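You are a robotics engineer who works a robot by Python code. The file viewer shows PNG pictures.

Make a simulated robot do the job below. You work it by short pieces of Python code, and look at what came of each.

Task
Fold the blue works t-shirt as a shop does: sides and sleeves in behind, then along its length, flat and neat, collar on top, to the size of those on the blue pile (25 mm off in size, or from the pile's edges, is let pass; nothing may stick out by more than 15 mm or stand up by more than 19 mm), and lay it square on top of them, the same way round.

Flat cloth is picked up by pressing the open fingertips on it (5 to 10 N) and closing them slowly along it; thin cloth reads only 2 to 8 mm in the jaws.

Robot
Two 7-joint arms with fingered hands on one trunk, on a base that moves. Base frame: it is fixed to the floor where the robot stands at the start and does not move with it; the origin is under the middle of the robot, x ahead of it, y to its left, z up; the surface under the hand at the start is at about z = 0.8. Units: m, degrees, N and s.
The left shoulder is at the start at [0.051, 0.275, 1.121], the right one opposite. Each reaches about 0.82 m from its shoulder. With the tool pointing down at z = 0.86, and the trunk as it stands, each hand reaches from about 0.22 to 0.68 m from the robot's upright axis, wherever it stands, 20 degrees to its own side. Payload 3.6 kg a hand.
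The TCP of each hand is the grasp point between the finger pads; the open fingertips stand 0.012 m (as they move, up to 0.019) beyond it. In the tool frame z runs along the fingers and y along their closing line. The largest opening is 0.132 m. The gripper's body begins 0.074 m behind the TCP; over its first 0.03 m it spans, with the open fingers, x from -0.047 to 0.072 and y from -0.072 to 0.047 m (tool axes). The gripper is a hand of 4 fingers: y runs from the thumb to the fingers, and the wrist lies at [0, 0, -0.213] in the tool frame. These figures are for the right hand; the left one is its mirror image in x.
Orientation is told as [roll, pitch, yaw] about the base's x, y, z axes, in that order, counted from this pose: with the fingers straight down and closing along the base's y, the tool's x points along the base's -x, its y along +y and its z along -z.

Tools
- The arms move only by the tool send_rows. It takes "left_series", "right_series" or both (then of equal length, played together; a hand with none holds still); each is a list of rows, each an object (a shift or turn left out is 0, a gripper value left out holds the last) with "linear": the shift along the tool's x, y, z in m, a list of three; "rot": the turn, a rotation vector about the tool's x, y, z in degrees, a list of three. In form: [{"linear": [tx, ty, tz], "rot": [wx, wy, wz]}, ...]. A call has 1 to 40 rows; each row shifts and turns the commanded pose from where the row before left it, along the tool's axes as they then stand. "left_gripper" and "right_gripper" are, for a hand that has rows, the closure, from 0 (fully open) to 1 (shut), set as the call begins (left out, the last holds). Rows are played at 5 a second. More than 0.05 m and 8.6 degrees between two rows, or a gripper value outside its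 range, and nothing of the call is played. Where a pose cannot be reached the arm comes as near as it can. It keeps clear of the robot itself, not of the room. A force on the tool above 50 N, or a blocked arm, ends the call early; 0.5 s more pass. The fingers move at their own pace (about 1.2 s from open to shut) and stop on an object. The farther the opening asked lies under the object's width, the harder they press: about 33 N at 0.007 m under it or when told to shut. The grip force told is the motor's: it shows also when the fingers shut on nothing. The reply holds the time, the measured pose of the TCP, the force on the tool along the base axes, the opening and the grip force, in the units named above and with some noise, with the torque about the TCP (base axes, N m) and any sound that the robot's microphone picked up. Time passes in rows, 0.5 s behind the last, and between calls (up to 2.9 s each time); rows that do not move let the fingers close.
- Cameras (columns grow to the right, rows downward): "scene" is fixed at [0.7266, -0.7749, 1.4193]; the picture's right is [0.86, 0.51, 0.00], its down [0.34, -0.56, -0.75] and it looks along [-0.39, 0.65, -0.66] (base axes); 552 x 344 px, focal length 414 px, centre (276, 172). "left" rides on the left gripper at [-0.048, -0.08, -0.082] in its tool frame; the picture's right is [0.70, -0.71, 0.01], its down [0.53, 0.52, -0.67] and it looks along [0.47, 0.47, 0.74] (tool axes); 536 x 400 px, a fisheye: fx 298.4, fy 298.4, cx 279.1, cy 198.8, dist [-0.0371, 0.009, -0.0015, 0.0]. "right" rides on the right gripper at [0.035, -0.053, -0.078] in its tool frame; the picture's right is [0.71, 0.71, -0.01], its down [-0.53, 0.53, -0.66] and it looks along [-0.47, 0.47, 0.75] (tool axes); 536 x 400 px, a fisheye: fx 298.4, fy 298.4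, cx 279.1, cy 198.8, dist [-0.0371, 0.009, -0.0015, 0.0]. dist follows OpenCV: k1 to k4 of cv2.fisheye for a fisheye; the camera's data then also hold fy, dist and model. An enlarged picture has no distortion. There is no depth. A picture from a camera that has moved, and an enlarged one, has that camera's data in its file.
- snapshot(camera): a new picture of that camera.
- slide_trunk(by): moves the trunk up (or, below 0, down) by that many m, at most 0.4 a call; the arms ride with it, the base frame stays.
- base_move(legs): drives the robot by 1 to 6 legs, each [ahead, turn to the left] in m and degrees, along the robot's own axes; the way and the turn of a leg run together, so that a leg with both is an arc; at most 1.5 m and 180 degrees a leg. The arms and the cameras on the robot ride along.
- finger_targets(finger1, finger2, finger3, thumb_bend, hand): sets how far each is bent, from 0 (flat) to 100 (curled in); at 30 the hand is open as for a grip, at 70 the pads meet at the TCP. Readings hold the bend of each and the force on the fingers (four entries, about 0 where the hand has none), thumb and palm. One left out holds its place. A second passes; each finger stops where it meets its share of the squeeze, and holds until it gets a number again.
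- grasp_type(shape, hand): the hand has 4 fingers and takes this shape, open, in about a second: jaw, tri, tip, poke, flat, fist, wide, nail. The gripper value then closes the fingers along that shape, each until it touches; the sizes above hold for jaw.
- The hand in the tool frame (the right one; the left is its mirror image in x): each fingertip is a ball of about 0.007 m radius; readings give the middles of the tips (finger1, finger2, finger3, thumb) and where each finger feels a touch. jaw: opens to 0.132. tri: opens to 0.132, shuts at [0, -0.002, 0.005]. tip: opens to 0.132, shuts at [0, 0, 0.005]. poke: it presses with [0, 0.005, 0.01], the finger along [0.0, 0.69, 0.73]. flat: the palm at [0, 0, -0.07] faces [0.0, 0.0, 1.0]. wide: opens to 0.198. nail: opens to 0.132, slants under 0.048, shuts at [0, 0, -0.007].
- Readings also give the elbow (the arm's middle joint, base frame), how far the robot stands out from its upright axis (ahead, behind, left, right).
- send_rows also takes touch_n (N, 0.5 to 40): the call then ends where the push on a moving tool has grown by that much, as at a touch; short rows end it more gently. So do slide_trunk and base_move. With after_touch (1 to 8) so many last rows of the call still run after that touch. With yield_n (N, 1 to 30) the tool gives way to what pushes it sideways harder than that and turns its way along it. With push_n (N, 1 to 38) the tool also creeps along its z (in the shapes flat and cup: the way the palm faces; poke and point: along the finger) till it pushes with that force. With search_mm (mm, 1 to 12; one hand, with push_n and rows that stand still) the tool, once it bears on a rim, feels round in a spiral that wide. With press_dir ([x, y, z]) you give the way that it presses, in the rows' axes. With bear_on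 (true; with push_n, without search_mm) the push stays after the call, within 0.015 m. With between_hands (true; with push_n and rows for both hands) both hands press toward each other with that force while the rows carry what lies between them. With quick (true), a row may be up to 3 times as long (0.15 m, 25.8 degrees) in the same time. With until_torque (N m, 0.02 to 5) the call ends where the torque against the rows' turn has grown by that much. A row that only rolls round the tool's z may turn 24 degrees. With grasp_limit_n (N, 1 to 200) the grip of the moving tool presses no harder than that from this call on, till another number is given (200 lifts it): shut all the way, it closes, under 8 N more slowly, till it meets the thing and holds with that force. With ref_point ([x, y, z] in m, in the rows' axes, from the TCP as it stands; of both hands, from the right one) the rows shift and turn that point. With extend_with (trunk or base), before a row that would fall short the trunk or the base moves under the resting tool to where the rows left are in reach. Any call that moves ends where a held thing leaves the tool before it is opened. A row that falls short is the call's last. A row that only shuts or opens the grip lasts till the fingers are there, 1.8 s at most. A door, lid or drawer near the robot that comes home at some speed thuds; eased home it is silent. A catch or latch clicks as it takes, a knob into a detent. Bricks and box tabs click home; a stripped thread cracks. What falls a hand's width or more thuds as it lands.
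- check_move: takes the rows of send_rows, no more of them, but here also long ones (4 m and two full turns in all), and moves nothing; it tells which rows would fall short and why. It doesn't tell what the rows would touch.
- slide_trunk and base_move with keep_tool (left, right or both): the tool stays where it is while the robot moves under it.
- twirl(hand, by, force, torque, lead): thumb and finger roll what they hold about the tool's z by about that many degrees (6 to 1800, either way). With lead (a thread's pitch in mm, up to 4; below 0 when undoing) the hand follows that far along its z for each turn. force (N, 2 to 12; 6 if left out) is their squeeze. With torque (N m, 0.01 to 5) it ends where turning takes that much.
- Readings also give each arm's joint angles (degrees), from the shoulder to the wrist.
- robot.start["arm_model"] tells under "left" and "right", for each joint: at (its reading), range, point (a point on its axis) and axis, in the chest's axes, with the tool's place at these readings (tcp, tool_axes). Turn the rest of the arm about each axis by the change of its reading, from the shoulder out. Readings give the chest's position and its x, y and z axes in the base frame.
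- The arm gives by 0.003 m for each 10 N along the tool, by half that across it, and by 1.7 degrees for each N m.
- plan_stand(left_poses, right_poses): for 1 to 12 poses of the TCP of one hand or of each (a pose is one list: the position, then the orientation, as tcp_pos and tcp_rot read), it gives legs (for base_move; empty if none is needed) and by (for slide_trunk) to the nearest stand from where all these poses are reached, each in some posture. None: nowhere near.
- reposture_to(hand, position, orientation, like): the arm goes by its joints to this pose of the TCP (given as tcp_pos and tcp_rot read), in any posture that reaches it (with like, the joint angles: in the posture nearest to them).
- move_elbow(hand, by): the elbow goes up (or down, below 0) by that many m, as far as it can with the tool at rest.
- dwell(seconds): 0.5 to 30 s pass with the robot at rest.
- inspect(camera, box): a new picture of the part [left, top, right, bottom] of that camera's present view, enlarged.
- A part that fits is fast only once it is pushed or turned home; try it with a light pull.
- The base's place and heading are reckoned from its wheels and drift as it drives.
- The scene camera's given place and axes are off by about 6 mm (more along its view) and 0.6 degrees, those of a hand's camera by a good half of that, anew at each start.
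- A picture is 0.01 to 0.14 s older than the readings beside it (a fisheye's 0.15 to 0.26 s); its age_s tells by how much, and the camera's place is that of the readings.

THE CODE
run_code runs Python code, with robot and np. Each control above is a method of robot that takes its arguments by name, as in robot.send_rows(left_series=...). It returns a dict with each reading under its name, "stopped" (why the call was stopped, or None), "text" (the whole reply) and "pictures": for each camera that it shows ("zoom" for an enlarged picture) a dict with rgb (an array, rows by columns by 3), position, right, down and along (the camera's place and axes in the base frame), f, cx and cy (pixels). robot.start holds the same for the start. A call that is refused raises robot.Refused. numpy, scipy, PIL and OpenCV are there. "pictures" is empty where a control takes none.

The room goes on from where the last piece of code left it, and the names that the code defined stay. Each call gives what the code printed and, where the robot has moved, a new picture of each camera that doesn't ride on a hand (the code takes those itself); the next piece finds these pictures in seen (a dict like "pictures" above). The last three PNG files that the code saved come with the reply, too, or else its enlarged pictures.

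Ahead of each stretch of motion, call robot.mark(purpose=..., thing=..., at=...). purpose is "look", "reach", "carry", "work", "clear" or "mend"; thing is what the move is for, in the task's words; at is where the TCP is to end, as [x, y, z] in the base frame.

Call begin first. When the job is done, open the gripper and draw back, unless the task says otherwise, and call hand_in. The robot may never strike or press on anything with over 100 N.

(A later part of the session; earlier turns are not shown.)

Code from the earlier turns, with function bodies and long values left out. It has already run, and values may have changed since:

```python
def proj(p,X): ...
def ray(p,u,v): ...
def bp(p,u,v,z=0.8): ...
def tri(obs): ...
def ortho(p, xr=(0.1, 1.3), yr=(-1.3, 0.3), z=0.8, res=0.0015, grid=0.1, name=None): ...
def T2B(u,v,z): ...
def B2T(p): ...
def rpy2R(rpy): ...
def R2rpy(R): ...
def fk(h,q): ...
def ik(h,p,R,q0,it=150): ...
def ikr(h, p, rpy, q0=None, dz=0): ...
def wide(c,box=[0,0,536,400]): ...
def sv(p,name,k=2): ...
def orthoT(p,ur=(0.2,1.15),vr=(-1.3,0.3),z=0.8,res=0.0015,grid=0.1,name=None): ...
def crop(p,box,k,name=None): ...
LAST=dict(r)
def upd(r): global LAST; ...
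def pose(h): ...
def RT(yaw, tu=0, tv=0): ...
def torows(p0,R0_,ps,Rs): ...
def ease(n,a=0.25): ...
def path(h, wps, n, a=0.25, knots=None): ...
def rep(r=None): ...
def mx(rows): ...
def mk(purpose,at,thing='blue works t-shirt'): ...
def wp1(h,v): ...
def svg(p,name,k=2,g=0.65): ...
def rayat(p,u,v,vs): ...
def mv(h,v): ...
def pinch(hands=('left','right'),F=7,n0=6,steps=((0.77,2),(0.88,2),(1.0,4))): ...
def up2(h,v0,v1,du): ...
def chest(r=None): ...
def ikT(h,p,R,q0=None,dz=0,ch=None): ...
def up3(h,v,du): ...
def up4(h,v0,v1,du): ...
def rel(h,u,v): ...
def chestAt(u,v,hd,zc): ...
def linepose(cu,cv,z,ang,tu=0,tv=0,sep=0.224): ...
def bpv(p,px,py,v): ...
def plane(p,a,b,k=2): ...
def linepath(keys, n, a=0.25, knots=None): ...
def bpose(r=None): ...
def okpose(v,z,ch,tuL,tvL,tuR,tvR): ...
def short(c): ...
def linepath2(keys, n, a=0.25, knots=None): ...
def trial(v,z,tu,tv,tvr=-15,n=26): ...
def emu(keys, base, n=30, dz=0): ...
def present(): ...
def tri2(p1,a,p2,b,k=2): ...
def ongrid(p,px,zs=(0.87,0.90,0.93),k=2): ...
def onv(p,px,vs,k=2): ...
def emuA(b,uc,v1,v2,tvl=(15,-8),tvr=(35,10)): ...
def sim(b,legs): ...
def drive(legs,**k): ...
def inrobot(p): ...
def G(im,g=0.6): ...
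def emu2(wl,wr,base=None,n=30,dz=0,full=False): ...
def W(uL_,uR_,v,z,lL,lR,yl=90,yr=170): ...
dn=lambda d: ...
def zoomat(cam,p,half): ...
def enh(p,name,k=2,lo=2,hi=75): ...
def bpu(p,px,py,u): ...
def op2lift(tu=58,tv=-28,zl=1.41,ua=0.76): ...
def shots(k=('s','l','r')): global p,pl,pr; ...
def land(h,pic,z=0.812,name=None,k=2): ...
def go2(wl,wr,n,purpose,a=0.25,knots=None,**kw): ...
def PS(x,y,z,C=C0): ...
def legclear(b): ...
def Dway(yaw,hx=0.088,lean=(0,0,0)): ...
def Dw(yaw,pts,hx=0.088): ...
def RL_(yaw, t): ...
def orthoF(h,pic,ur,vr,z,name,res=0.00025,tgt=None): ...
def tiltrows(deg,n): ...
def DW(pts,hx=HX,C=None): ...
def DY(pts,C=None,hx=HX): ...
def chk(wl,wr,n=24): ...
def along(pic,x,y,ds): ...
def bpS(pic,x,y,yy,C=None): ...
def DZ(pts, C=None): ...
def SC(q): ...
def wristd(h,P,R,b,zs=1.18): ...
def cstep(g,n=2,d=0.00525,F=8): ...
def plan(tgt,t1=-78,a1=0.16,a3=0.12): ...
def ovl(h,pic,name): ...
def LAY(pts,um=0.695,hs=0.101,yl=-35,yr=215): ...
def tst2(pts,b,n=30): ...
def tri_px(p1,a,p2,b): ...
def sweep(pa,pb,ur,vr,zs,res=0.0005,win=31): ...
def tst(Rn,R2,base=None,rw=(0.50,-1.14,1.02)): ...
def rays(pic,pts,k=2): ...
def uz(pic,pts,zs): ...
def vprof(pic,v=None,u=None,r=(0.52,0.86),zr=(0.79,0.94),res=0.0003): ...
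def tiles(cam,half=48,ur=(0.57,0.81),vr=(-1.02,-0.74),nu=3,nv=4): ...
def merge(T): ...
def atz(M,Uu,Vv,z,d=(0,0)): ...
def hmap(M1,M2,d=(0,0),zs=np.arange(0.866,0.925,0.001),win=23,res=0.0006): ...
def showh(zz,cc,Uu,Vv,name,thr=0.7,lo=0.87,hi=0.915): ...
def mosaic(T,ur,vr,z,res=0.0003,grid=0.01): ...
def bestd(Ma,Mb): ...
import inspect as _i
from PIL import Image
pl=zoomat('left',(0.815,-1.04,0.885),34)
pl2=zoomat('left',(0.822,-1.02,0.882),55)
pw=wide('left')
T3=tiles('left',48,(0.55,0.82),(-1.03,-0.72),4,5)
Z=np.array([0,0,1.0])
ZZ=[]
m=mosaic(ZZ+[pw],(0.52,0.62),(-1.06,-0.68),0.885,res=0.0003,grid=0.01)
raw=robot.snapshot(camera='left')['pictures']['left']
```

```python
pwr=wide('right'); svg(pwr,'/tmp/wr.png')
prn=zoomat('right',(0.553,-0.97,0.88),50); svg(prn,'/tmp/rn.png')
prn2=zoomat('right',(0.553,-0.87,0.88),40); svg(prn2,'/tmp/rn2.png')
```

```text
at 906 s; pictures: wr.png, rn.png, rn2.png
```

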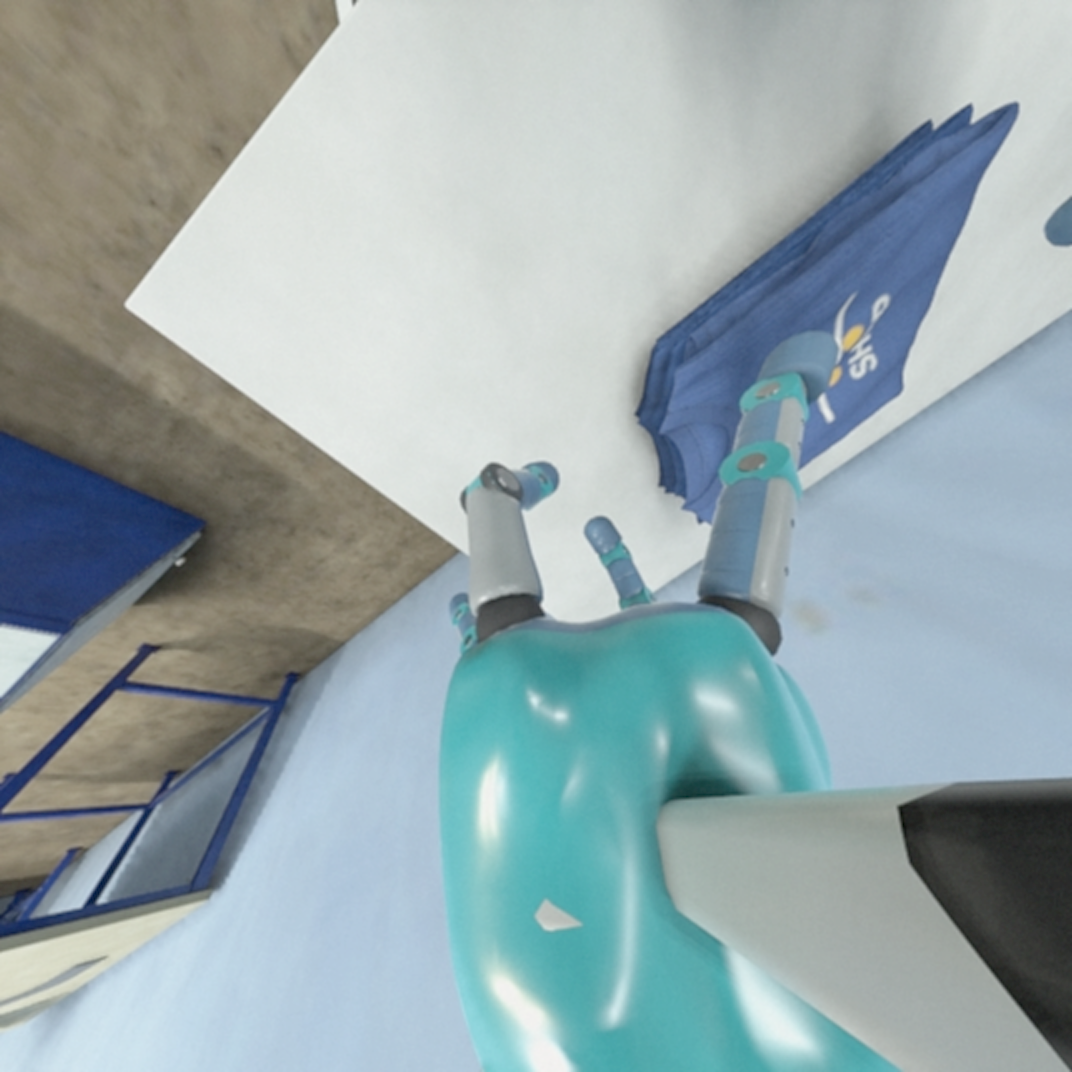

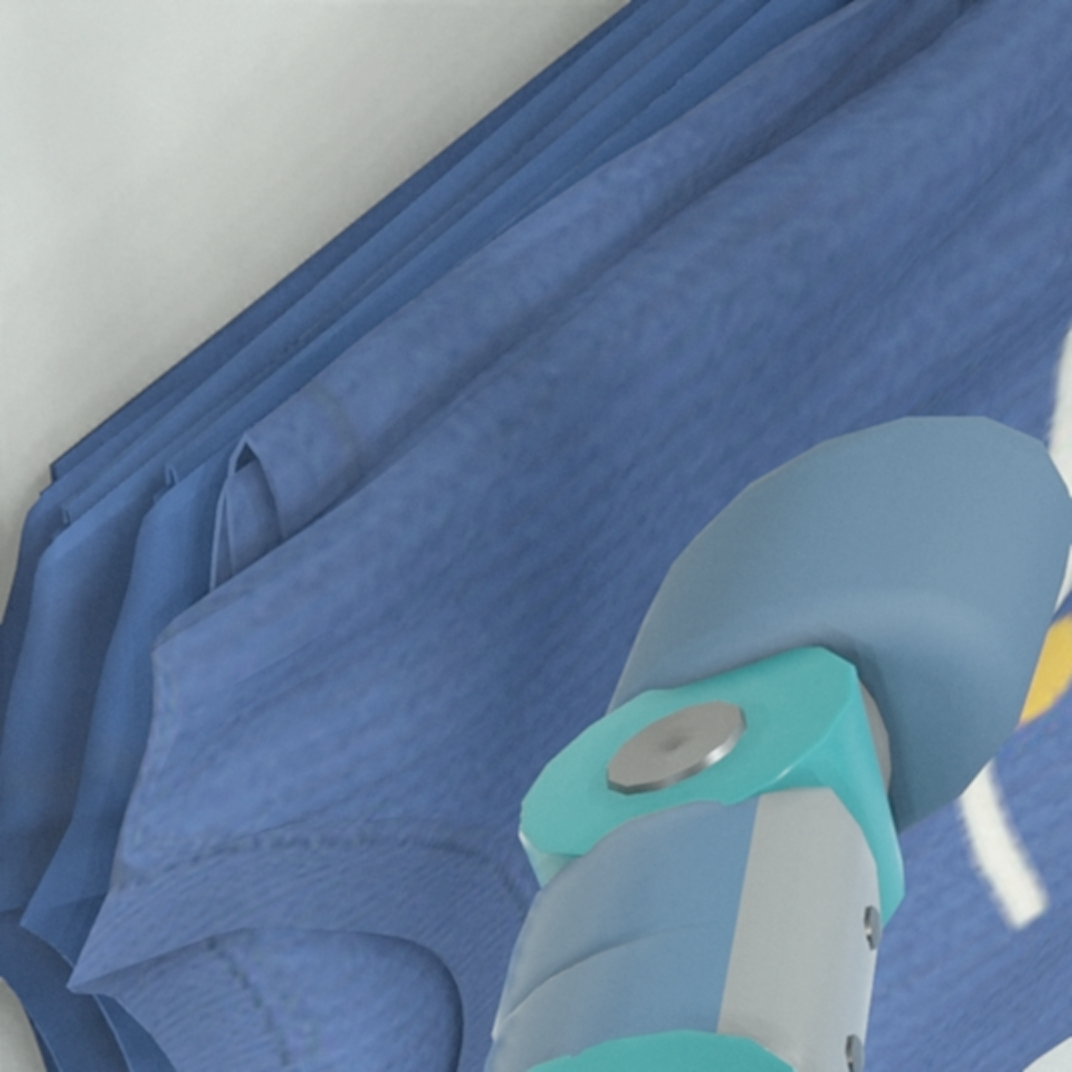

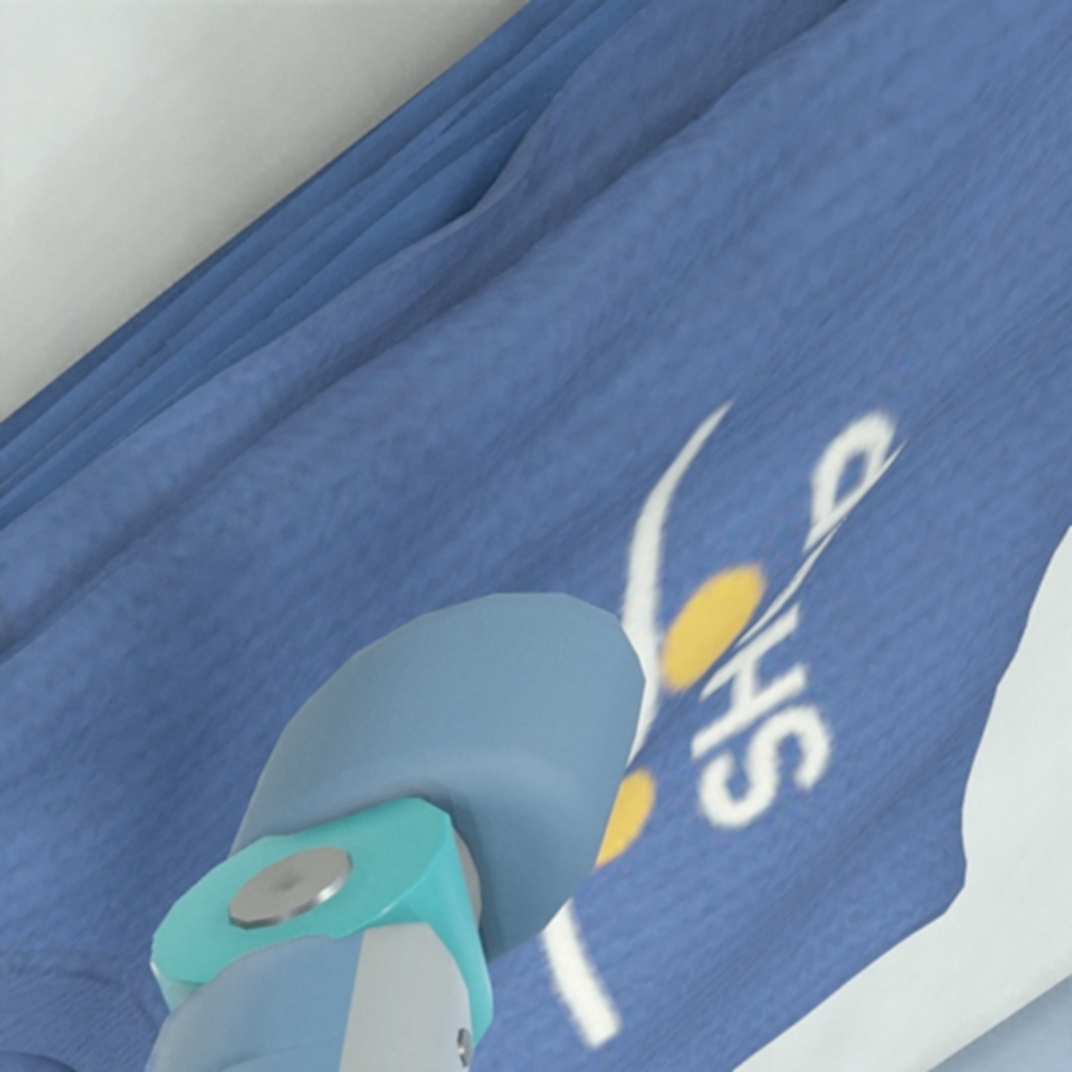

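```python
def ray(p,a,b,k=2):
    d=np.array(p['along'])+np.array(p['right'])*(a/k-p['cx'])/p['f']+np.array(p['down'])*(b/k-p['cy'])/p['f']
    o=np.array(p['position']); return B2T(o), B2T(o+d)-B2T(o)
hemu=lambda v: np.interp(-v,[0.74,0.77,0.795,0.812,0.83,0.85,0.866,0.883,0.90,0.92,0.94,0.97,1.02],[0.552,0.551,0.5485,0.5505,0.546,0.5425,0.5428,0.548,0.547,0.5455,0.542,0.5415,0.5415])
topu=lambda v: np.interp(-v,[0.75,0.80,0.88,0.90,0.93,0.97,1.02],[0.563,0.561,0.5605,0.560,0.555,0.5515,0.5515])
def hit(p,a,b,fu):
    o,d=ray(p,a,b); t=0.4
    for _ in range(20): t=(fu((o+t*d)[1])-o[0])/d[0]
    return np.round(o+t*d,4)
print('hem');[print(hit(prn2,a,b,hemu)) for a,b in ((0,530),(200,390),(400,255),(480,205),(520,150),(560,90),(640,10))]
print('top');[print(hit(prn2,a,b,topu)) for a,b in ((0,660),(200,510),(400,345),(520,258),(700,120),(830,15))]
# close look at the bulge in the left wide picture
im=pw['rgb'][100:200,220:300]
im=(255*(im/255.)**0.6).astype(np.uint8)
Image.fromarray(im).resize((800,1000),Image.LANCZOS).save('/tmp/b.png')
pz=robot.inspect(camera='left',box=[200,0,400,200])['pictures']['zoom']; svg(pz,'/tmp/b2.png')
```

```text
hem
[ 0.5415 -0.9865  0.8714]
[ 0.5418 -0.9512  0.8796]
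[ 0.5461 -0.9115  0.881 ]
[ 0.547  -0.8992  0.8842]
[ 0.5477 -0.8819  0.8766]
[ 0.5445 -0.8719  0.8746]
[ 0.5426 -0.8565  0.8744]
top
[ 0.5515 -1.0087  0.8931]
[ 0.5515 -0.9703  0.8972]
[ 0.5569 -0.9187  0.8879]
[ 0.5602 -0.8911  0.8856]
[ 0.5606 -0.8582  0.8875]
[ 0.5608 -0.8337  0.8876]
at 906 s; pictures: b.png, b2.png
```

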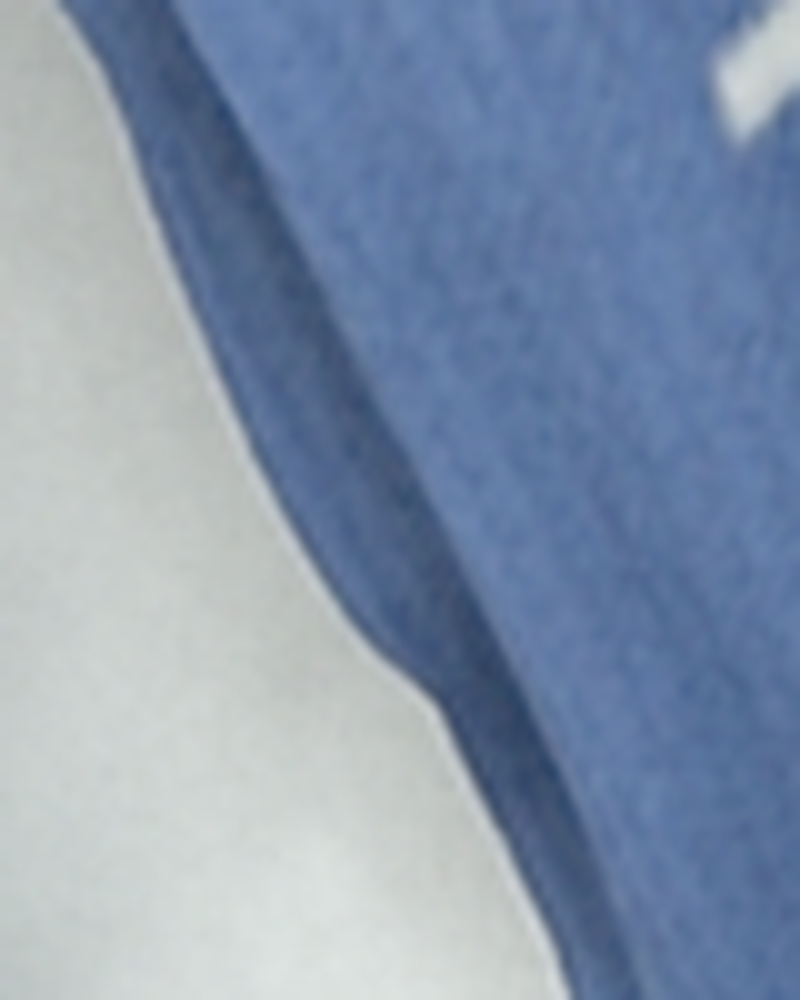

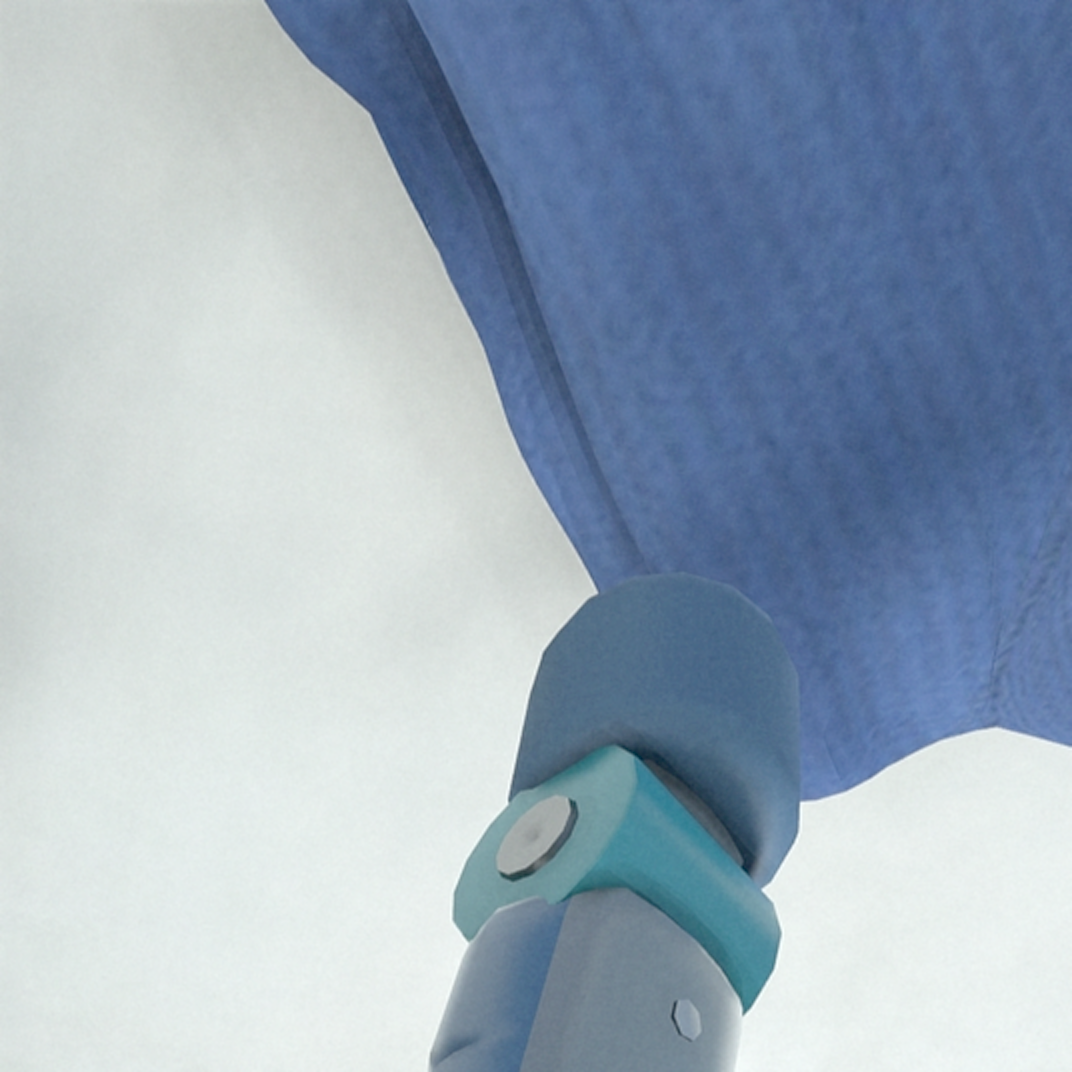

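```python
print(LAST['left_fingertips'],LAST['left_bend'])
f1=np.array(LAST['left_fingertips'][0])
def tcp_for(tip,R): return tuple(B2T(T2B(*tip)-R@f1))
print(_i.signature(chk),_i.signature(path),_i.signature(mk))
for yaw,tu in ((30,0),(30,8),(15,5)):
    R_=RT(yaw,tu,0)
    t=tcp_for((0.549,-0.855,0.876),R_)
    print(yaw,tu,np.round(t,3),[np.round(B2T(T2B(*t)+R_@np.array(q)),3).tolist() for q in LAST['left_fingertips']], 'cam',np.round(B2T(T2B(*t)+R_@np.array([-0.048,-0.08,-0.082])),3))
# pile's near top edge from the right camera
print([hit(prn,a,b,lambda v:0.546) for a,b in ((175,480),(300,385),(500,232),(800,15),(65,520),(50,465))])
```

```text
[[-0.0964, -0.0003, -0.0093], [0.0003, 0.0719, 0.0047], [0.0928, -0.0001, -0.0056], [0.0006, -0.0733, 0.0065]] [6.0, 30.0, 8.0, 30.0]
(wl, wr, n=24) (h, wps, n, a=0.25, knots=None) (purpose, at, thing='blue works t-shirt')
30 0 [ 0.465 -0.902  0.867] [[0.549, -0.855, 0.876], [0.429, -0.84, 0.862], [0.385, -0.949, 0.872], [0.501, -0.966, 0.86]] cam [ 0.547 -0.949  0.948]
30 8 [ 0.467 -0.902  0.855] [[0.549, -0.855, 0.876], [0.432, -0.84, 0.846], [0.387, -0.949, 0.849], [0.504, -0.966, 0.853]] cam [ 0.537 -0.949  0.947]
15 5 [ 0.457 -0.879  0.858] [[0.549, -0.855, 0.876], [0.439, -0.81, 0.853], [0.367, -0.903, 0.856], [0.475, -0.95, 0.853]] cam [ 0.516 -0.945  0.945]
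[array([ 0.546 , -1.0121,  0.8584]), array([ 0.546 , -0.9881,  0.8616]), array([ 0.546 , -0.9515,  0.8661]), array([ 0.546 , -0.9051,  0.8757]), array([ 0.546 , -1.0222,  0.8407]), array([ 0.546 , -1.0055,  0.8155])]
at 906 s; pictures: none, as the robot has not moved
```

```python
Rn=RT(30,4,0)
t_h=tcp_for((0.549,-0.855,0.905),Rn)
r=go2([((0.474,-0.915,0.975),RT(62,2,0)),(t_h,Rn)],None,12,'mend')
p,R=pose('left'); print([np.round(B2T(p+R@np.array(q)),4).tolist() for q in LAST['left_fingertips']])
pwn=wide('left'); svg(pwn,'/tmp/w.png')
prn3=zoomat('right',(0.553,-0.87,0.885),40); svg(prn3,'/tmp/rn3.png')
```

```text
14 [(0.015, 7.7)] OK
t 909.4 stopped None
left [ 0.4674 -0.9027  0.8891] rot [-1.8, -3.8, 22.7] F [-0.4 -0.2  0.3] open 0.1311 grip 0.1 q [  82.   51.  -90.  143. -106.   81.   92.]
right [ 0.4969 -1.2156  1.03  ] rot [8.3, 16.5, -85.1] F [-0.1 -0.1  0.1] open 0.0296 grip 0.1 q [  87.   33.  -61.   76.  -77.   90. -171.]
[[0.5505, -0.8556, 0.9049], [0.4321, -0.8403, 0.8827], [0.386, -0.9486, 0.8895], [0.5035, -0.9667, 0.8843]]
at 909 s; pictures: scene, w.png, rn3.png
```

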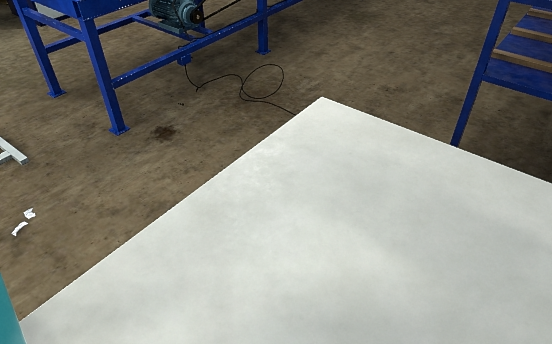

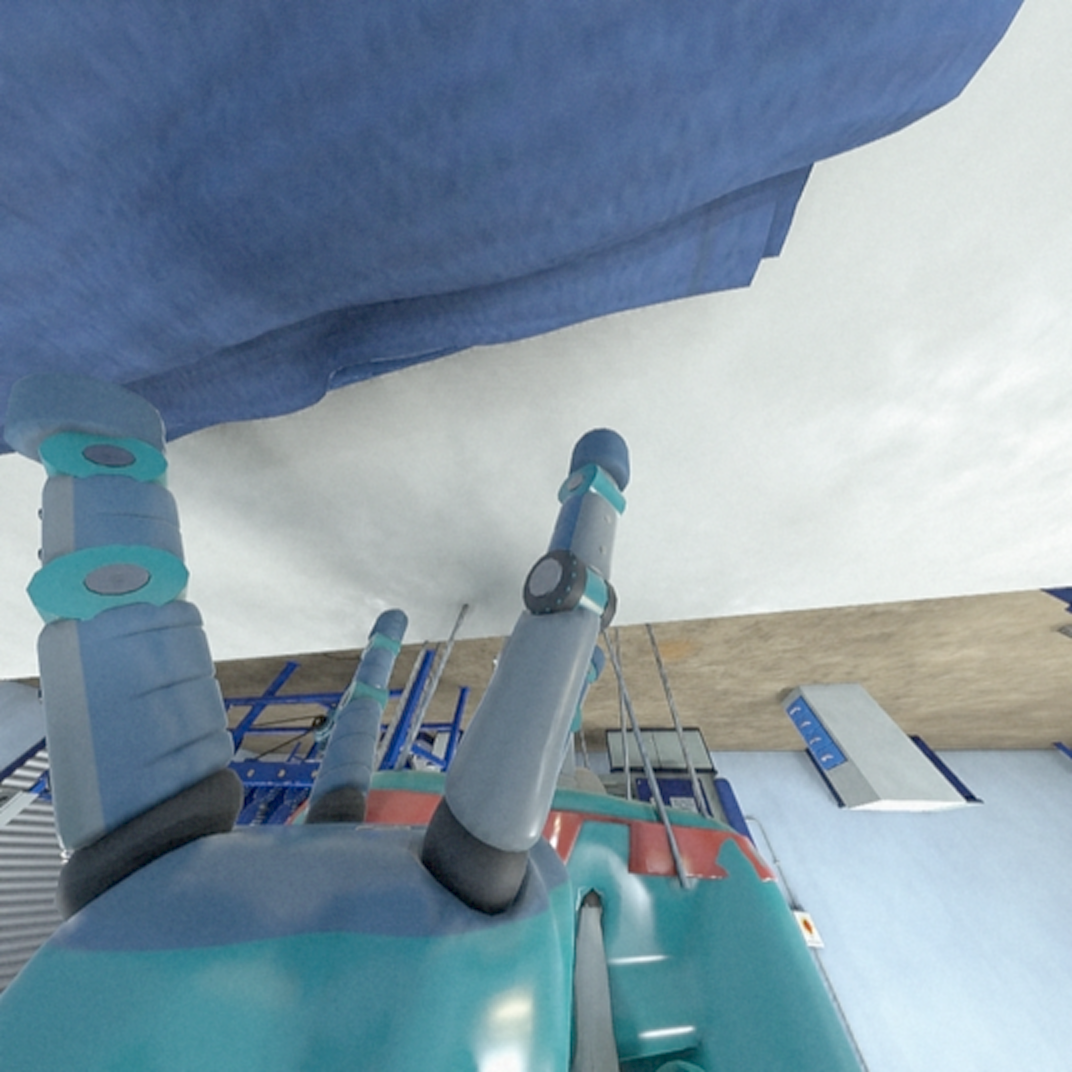

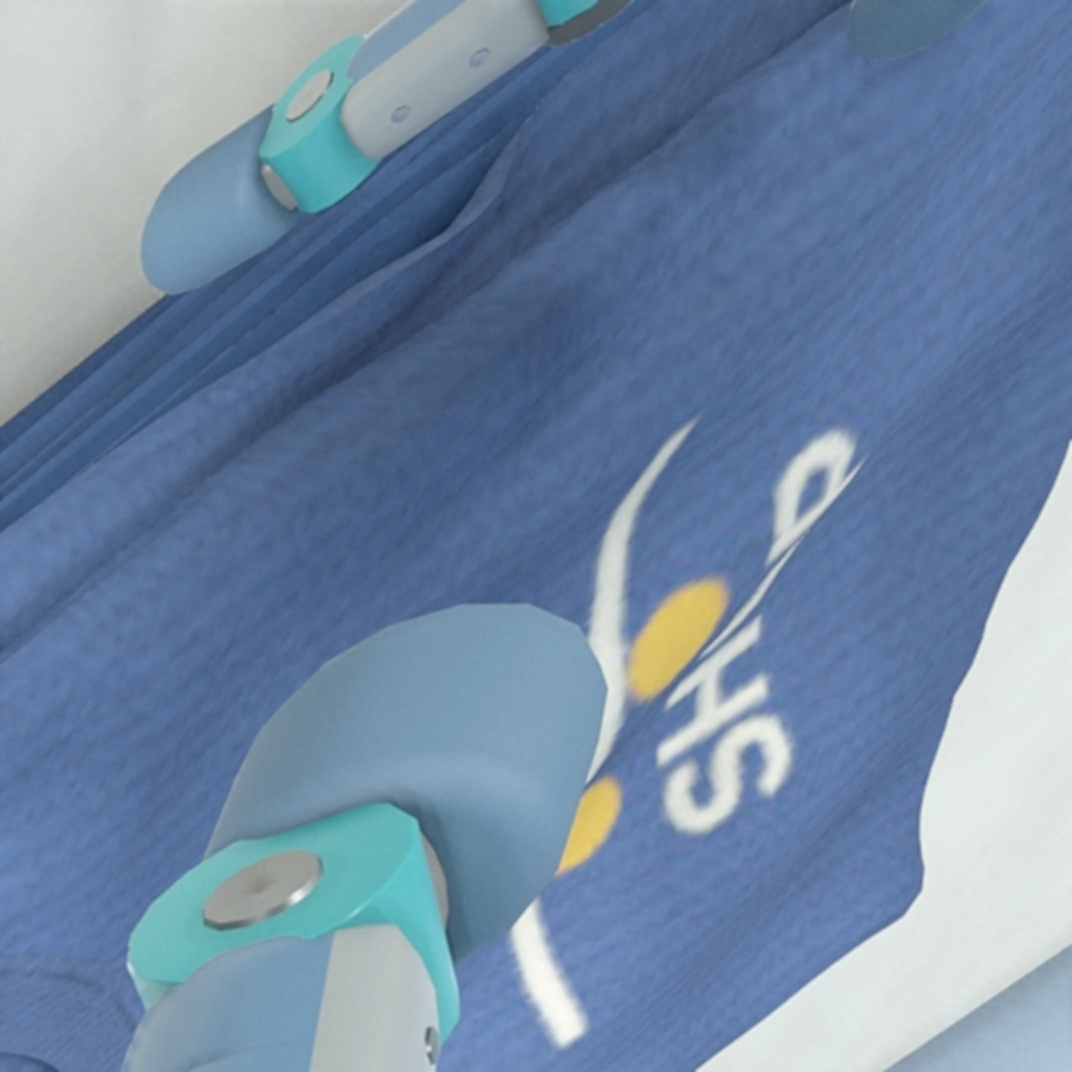

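```python
from PIL import ImageDraw
def proj(p_,X):
    d=np.array(X)-np.array(p_['position']); z=d@np.array(p_['along'])
    return p_['cx']+p_['f']*(d@np.array(p_['right']))/z, p_['cy']+p_['f']*(d@np.array(p_['down']))/z
print('cam',B2T(pwn['position']))
im=Image.fromarray((255*(pwn['rgb']/255.)**0.6).astype(np.uint8)).resize((536*4,536*4),Image.BICUBIC); dr=ImageDraw.Draw(im)
p,R=pose('left')
for X,c in ((p+R@np.array(LAST['left_fingertips'][0]),'red'),(T2B(0.5425,-0.855,0.872),'yellow'),(T2B(0.5505,-0.855,0.872),'lime'),(T2B(0.5605,-0.855,0.887),'white'),(T2B(0.548,-0.883,0.874),'yellow'),(T2B(0.5605,-0.883,0.887),'white')):
    a,b=proj(pwn,X); dr.ellipse([a*4-5,b*4-5,a*4+5,b*4+5],outline=c,width=2)
im.crop((0,500,1000,1100)).save('/tmp/c.png')
m1=mosaic([pwn],(0.525,0.585),(-1.05,-0.78),0.872,res=0.00025,grid=0.01); m2=mosaic([pwn],(0.525,0.585),(-1.05,-0.78),0.887,res=0.00025,grid=0.01)
Image.fromarray(np.vstack([m1,m2]).astype(np.uint8)).save('/tmp/mos.png')
```

```text
cam [ 0.54092928 -0.95795736  0.9707    ]
Traceback (most recent call last):
  File "code385", line 11, in <module>
    m1=mosaic([pwn],(0.525,0.585),(-1.05,-0.78),0.872,res=0.00025,grid=0.01); m2=mosaic([pwn],(0.525,0.585),(-1.05,-0.78),0.887,res=0.00025,grid=0.01)
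  File "code354", line 5, in mosaic
    uv=proj(t,X).astype(np.float32);H,Wd=t['rgb'].shape[:2]
       ^^^^^^^^^^^^^^^^
AttributeError: 'tuple' object has no attribute 'astype'
at 909 s; pictures: c.png
```

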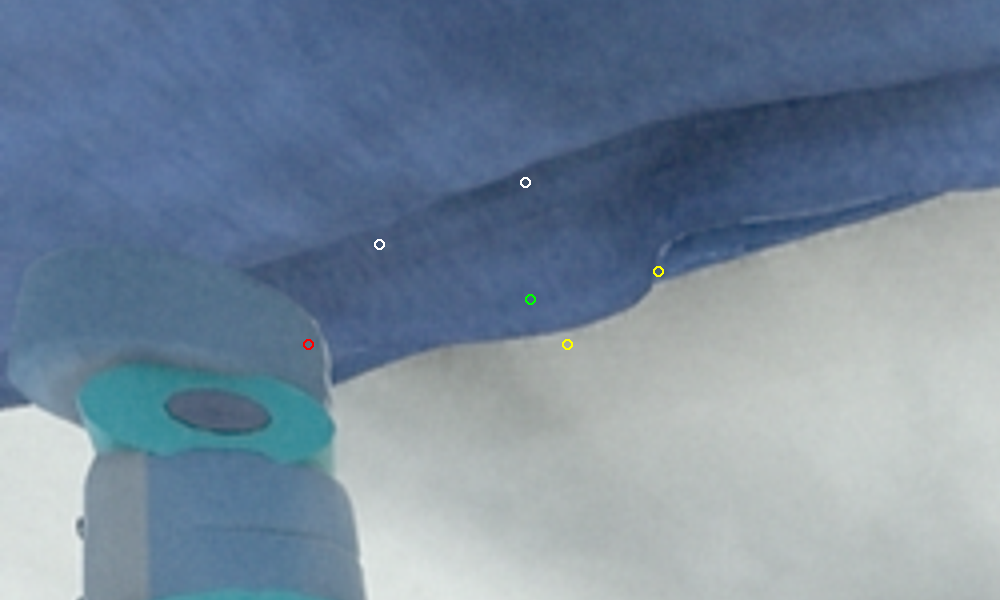

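```python
def proj(t,X):
    d=np.asarray(X,float)-np.array(t['position']); x=d@np.array(t['right']); y=d@np.array(t['down']); z=d@np.array(t['along'])
    f=t['f']; fy=t.get('fy',f)
    if t.get('dist') is not None and 'fish' in str(t.get('model','fisheye')):
        rr=np.hypot(x,y); th=np.arctan2(rr,z); k=t['dist']
        td=th*(1+k[0]*th**2+k[1]*th**4+k[2]*th**6+k[3]*th**8); s=td/np.maximum(rr,1e-9)
        return np.stack([t['cx']+f*x*s,t['cy']+fy*y*s],-1)
    z=np.where(z>1e-6,z,1e-6)
    return np.stack([t['cx']+f*x/z,t['cy']+fy*y/z],-1)
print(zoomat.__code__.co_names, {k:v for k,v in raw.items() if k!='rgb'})
for z in (0.900,0.905,0.910):
    print(z,[np.round(B2T(bp(pwn,a/4,(b+500)/4,z))[:2],4).tolist() for a,b in ((30,265),(100,247),(200,255),(270,285),(315,320),(332,385),(10,370))])
m1=mosaic([pwn],(0.525,0.585),(-1.05,-0.78),0.872,res=0.00025,grid=0.01); m2=mosaic([pwn],(0.525,0.585),(-1.05,-0.78),0.887,res=0.00025,grid=0.01)
Image.fromarray(np.vstack([m1,m2]).astype(np.uint8)).save('/tmp/mos.png')
pt=zoomat('right',(0.55,-0.855,0.895),30); 
im=Image.fromarray((255*(pt['rgb']/255.)**0.65).astype(np.uint8)).resize((1072,1072),Image.BICUBIC); dr=ImageDraw.Draw(im)
for q in LAST['left_fingertips']:
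    a,b=proj(pt,p+R@np.array(q)); dr.ellipse([a*2-6,b*2-6,a*2+6,b*2+6],outline='red',width=2)
im.save('/tmp/t.png')
```

```text
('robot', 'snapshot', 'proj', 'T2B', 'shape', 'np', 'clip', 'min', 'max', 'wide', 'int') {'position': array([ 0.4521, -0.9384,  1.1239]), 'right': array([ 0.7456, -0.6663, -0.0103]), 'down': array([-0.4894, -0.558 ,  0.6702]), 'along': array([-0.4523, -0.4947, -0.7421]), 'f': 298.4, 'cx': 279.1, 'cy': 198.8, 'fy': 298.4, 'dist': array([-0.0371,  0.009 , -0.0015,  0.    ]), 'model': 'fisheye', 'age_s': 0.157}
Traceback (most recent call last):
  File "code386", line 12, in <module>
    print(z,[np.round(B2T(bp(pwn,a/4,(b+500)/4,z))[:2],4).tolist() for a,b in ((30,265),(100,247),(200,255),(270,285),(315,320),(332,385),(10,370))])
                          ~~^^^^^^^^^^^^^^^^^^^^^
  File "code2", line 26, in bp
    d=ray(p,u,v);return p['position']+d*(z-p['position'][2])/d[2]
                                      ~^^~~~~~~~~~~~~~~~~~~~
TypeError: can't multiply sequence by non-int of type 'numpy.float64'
at 909 s; pictures: none, as the robot has not moved
```

```python
rayT=ray
def ray(p_,u,v):
    x=(u-p_['cx'])/p_['f']; y=(v-p_['cy'])/p_.get('fy',p_['f'])
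    if p_.get('dist') is not None and 'fish' in str(p_.get('model','')):
        td=np.hypot(x,y); th=td; k=p_['dist']
        for _ in range(15): th=td/(1+k[0]*th**2+k[1]*th**4+k[2]*th**6+k[3]*th**8)
        s=np.sin(th)/max(td,1e-9); d=np.array(p_['right'])*x*s+np.array(p_['down'])*y*s+np.array(p_['along'])*np.cos(th)
    else: d=np.array(p_['right'])*x+np.array(p_['down'])*y+np.array(p_['along'])
    return d/np.linalg.norm(d)
def hit(p_,a,b,fu):
    o,d=rayT(p_,a,b); t=0.4
    for _ in range(20): t=(fu((o+t*d)[1])-o[0])/d[0]
    return np.round(o+t*d,4)
print('selftest',tri2(pl,(754,517),pl2,(1088,700)))
for z in (0.900,0.905,0.910):
    print(z,[np.round(B2T(bp(pwn,a/4,(b+500)/4,z))[:2],4).tolist() for a,b in ((30,265),(100,247),(200,255),(270,285),(315,320),(332,385),(10,370))])
m1=mosaic([pwn],(0.525,0.585),(-1.05,-0.78),0.872,res=0.00025,grid=0.01); m2=mosaic([pwn],(0.525,0.585),(-1.05,-0.78),0.887,res=0.00025,grid=0.01)
Image.fromarray(np.vstack([m1,m2]).astype(np.uint8)).save('/tmp/mos.png')
pt=robot.inspect(camera='right',box=[410,0,510,100])['pictures']['zoom']
p,R=pose('left')
im=Image.fromarray((255*(pt['rgb']/255.)**0.65).astype(np.uint8)).resize((1072,1072),Image.BICUBIC); dr=ImageDraw.Draw(im)
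for q in LAST['left_fingertips']:
    a,b=proj(pt,p+R@np.array(q)); dr.ellipse([a*2-6,b*2-6,a*2+6,b*2+6],outline='red',width=2)
im.save('/tmp/t.png')
```

```text
selftest (array([ 0.828, -1.051,  0.867]), np.float64(0.0))
0.9 [[0.5677, -0.8228], [0.5665, -0.835], [0.5626, -0.8468], [0.5579, -0.8516], [0.5533, -0.8526], [0.5464, -0.8447], [0.5602, -0.7988]]
0.905 [[0.5658, -0.8323], [0.5647, -0.8437], [0.561, -0.8546], [0.5567, -0.8591], [0.5524, -0.86], [0.546, -0.8527], [0.5588, -0.81]]
0.91 [[0.5639, -0.8419], [0.5629, -0.8524], [0.5595, -0.8625], [0.5555, -0.8667], [0.5516, -0.8675], [0.5456, -0.8607], [0.5575, -0.8213]]
at 909 s; pictures: mos.png, t.png
```

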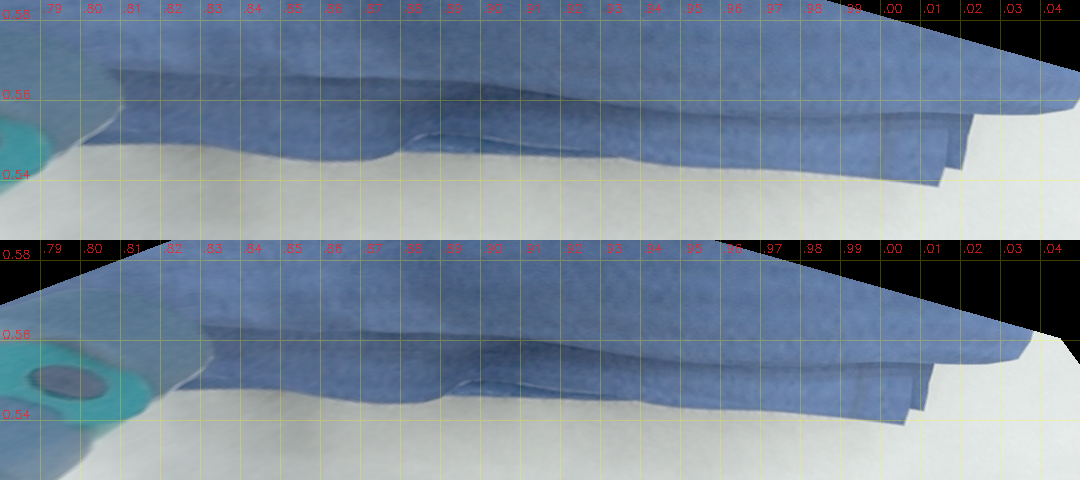

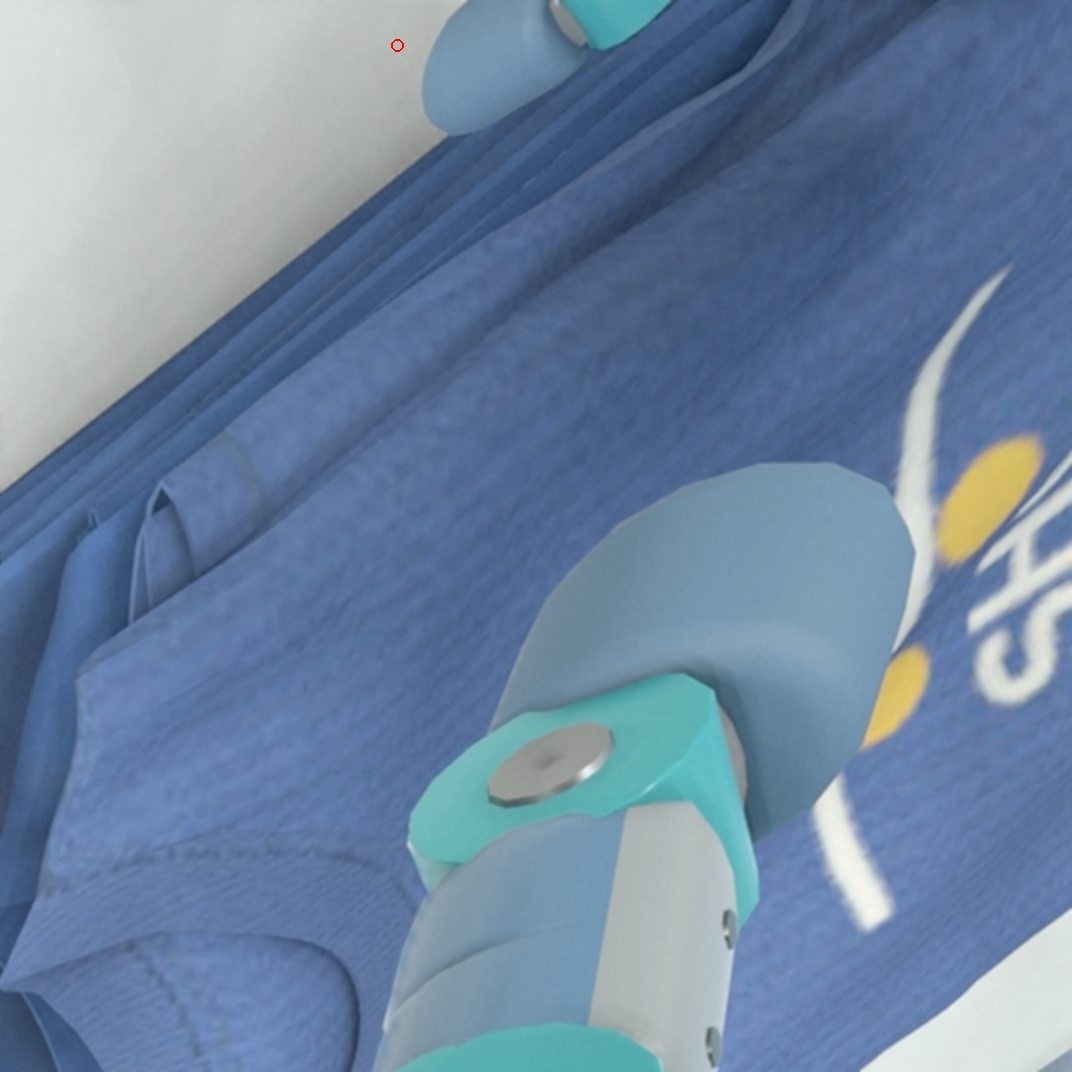

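```python
r=go2([(tcp_for((0.5435,-0.870,0.886),Rn),Rn)],None,2,'mend')
r=go2([(tcp_for((0.5435,-0.870,0.868),Rn),Rn)],None,7,'mend',touch_n=1.3)
p,R=pose('left'); print(np.round(B2T(p+R@np.array(LAST['left_fingertips'][0])),4),LAST['left_finger forces'],LAST['left_bend'])
pwn2=wide('left')
im=Image.fromarray((255*(pwn2['rgb']/255.)**0.6).astype(np.uint8)).resize((536*4,536*4),Image.BICUBIC); im.crop((0,400,1100,1100)).save('/tmp/c.png')
prn3=zoomat('right',(0.553,-0.87,0.885),40); svg(prn3,'/tmp/rn3.png')
```

```text
2 [(0.012, 0.2)] OK
t 910.2 stopped None
left [ 0.4605 -0.9171  0.8701] rot [-1.7, -3.9, 22.8] F [-0.4 -0.2  0.4] open 0.1311 grip 0.0 q [  80.   47.  -91.  140. -109.   81.   93.]
right [ 0.4968 -1.2158  1.0299] rot [8.3, 16.5, -85.1] F [-0.1  0.1  0.4] open 0.0296 grip 0.2 q [  87.   33.  -61.   76.  -77.   90. -171.]
7 [(0.003, 0.1)] OK
t 911.9 stopped None
left [ 0.4612 -0.9183  0.8537] rot [-2.3, -3.4, 22.9] F [ 0.   0.  -0.3] open 0.1311 grip 0.2 q [  78.   46.  -92.  139. -113.   80.   92.]
right [ 0.4968 -1.2157  1.0299] rot [8.3, 16.5, -85.1] F [-0.2 -0.1  0.2] open 0.0296 grip 0.0 q [  87.   33.  -61.   76.  -77.   90. -171.]
[ 0.5442 -0.8708  0.8689] [0.0, 0.0, 0.0, 0.1, 0.0, 0.0] [6.0, 30.0, 8.0, 30.0]
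at 912 s; pictures: scene, c.png, rn3.png
```

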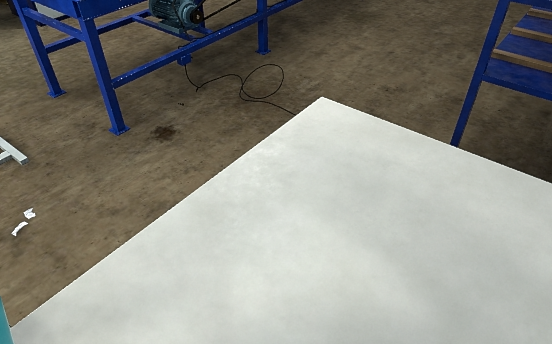

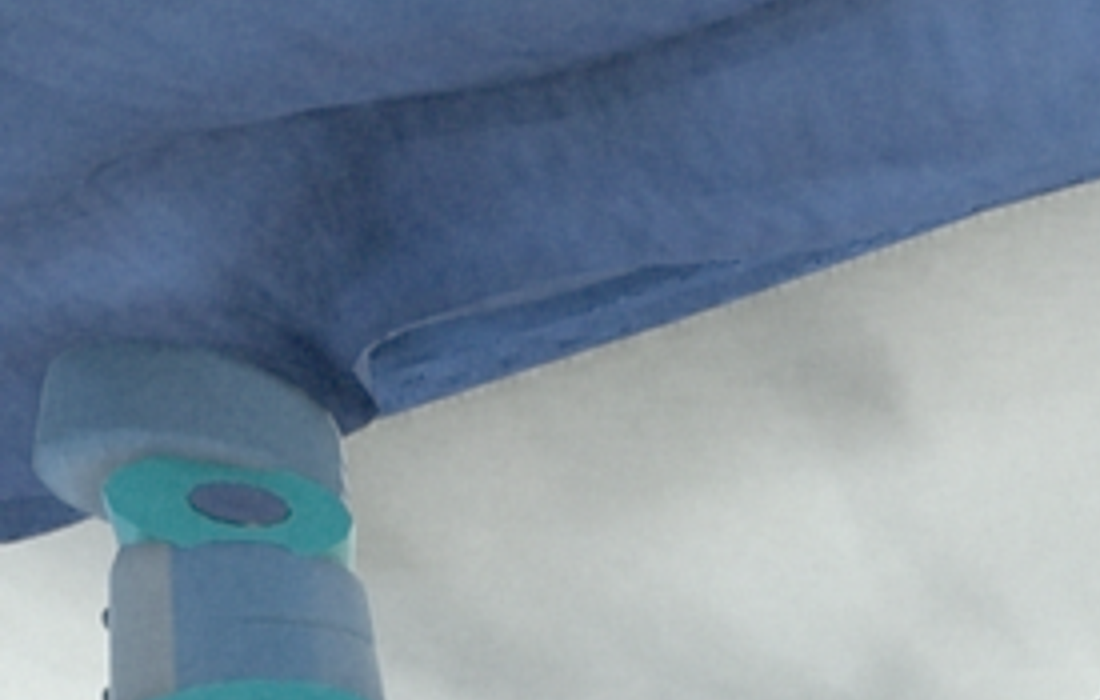

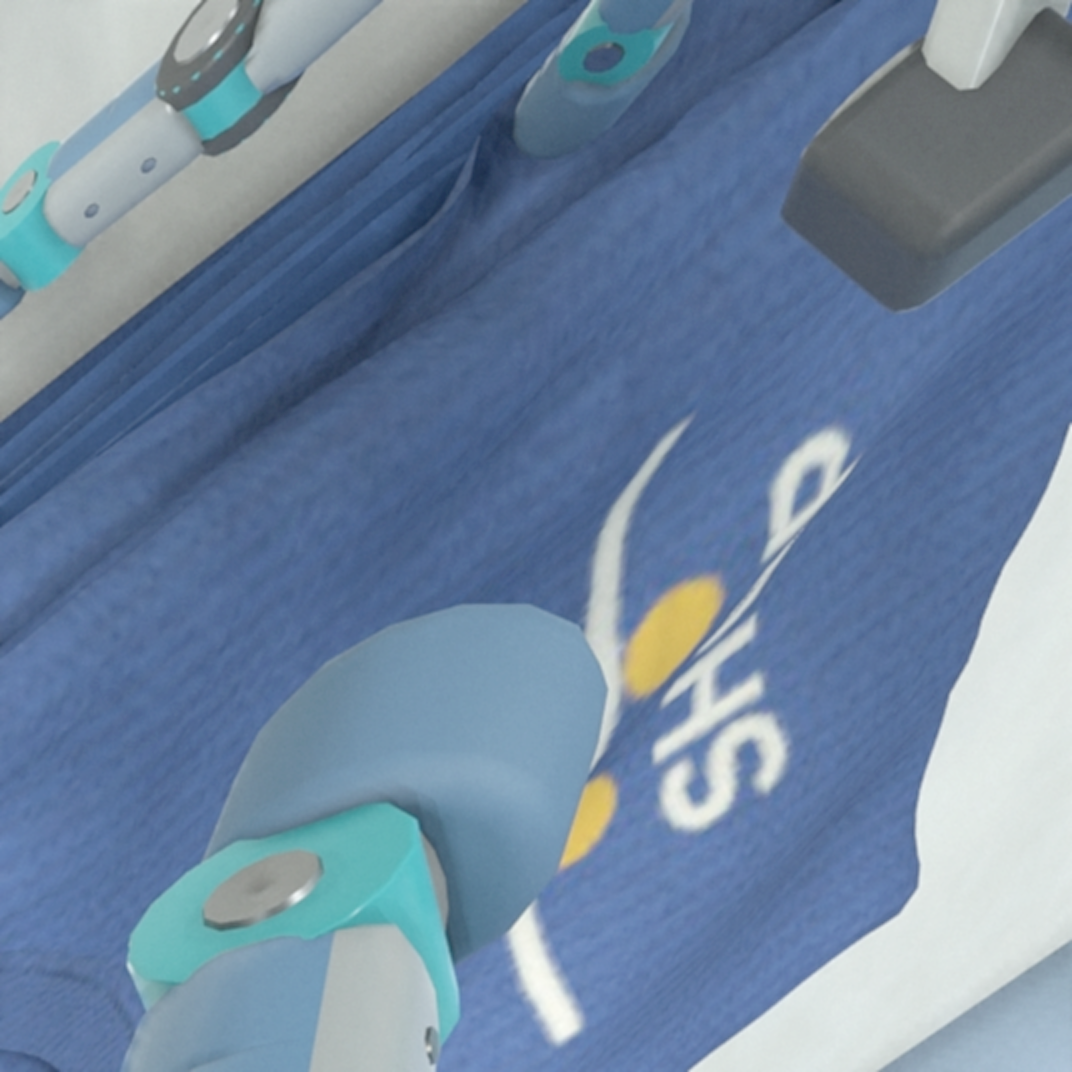

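```python
r=go2([(tcp_for((0.5555,-0.870,0.8685),Rn),Rn)],None,6,'mend',touch_n=2.0)
p,R=pose('left'); print(np.round(B2T(p+R@np.array(LAST['left_fingertips'][0])),4),LAST['left_finger forces'],LAST['left_bend'])
pwn3=wide('left')
im=Image.fromarray((255*(pwn3['rgb']/255.)**0.6).astype(np.uint8)).resize((536*4,536*4),Image.BICUBIC); im.crop((0,400,1100,1100)).save('/tmp/c.png')
prn3=zoomat('right',(0.553,-0.87,0.885),40); svg(prn3,'/tmp/rn3.png')
```

```text
6 [(0.002, 0.1)] OK
t 913.5 stopped None
left [ 0.4721 -0.9172  0.8525] rot [-2.3, -3.4, 22.9] F [-0.2 -0.   0.1] open 0.1311 grip 0.0 q [  78.   48.  -93.  138. -113.   79.   90.]
right [ 0.4967 -1.2157  1.0299] rot [8.3, 16.5, -85.1] F [-0.2 -0.1  0.4] open 0.0296 grip 0.0 q [  87.   33.  -61.   76.  -77.   90. -171.]
[ 0.5551 -0.8696  0.8677] [0.0, 0.0, 0.0, 0.1, 0.1, 0.0] [6.0, 30.0, 8.0, 30.0]
at 914 s; pictures: scene, c.png, rn3.png
```

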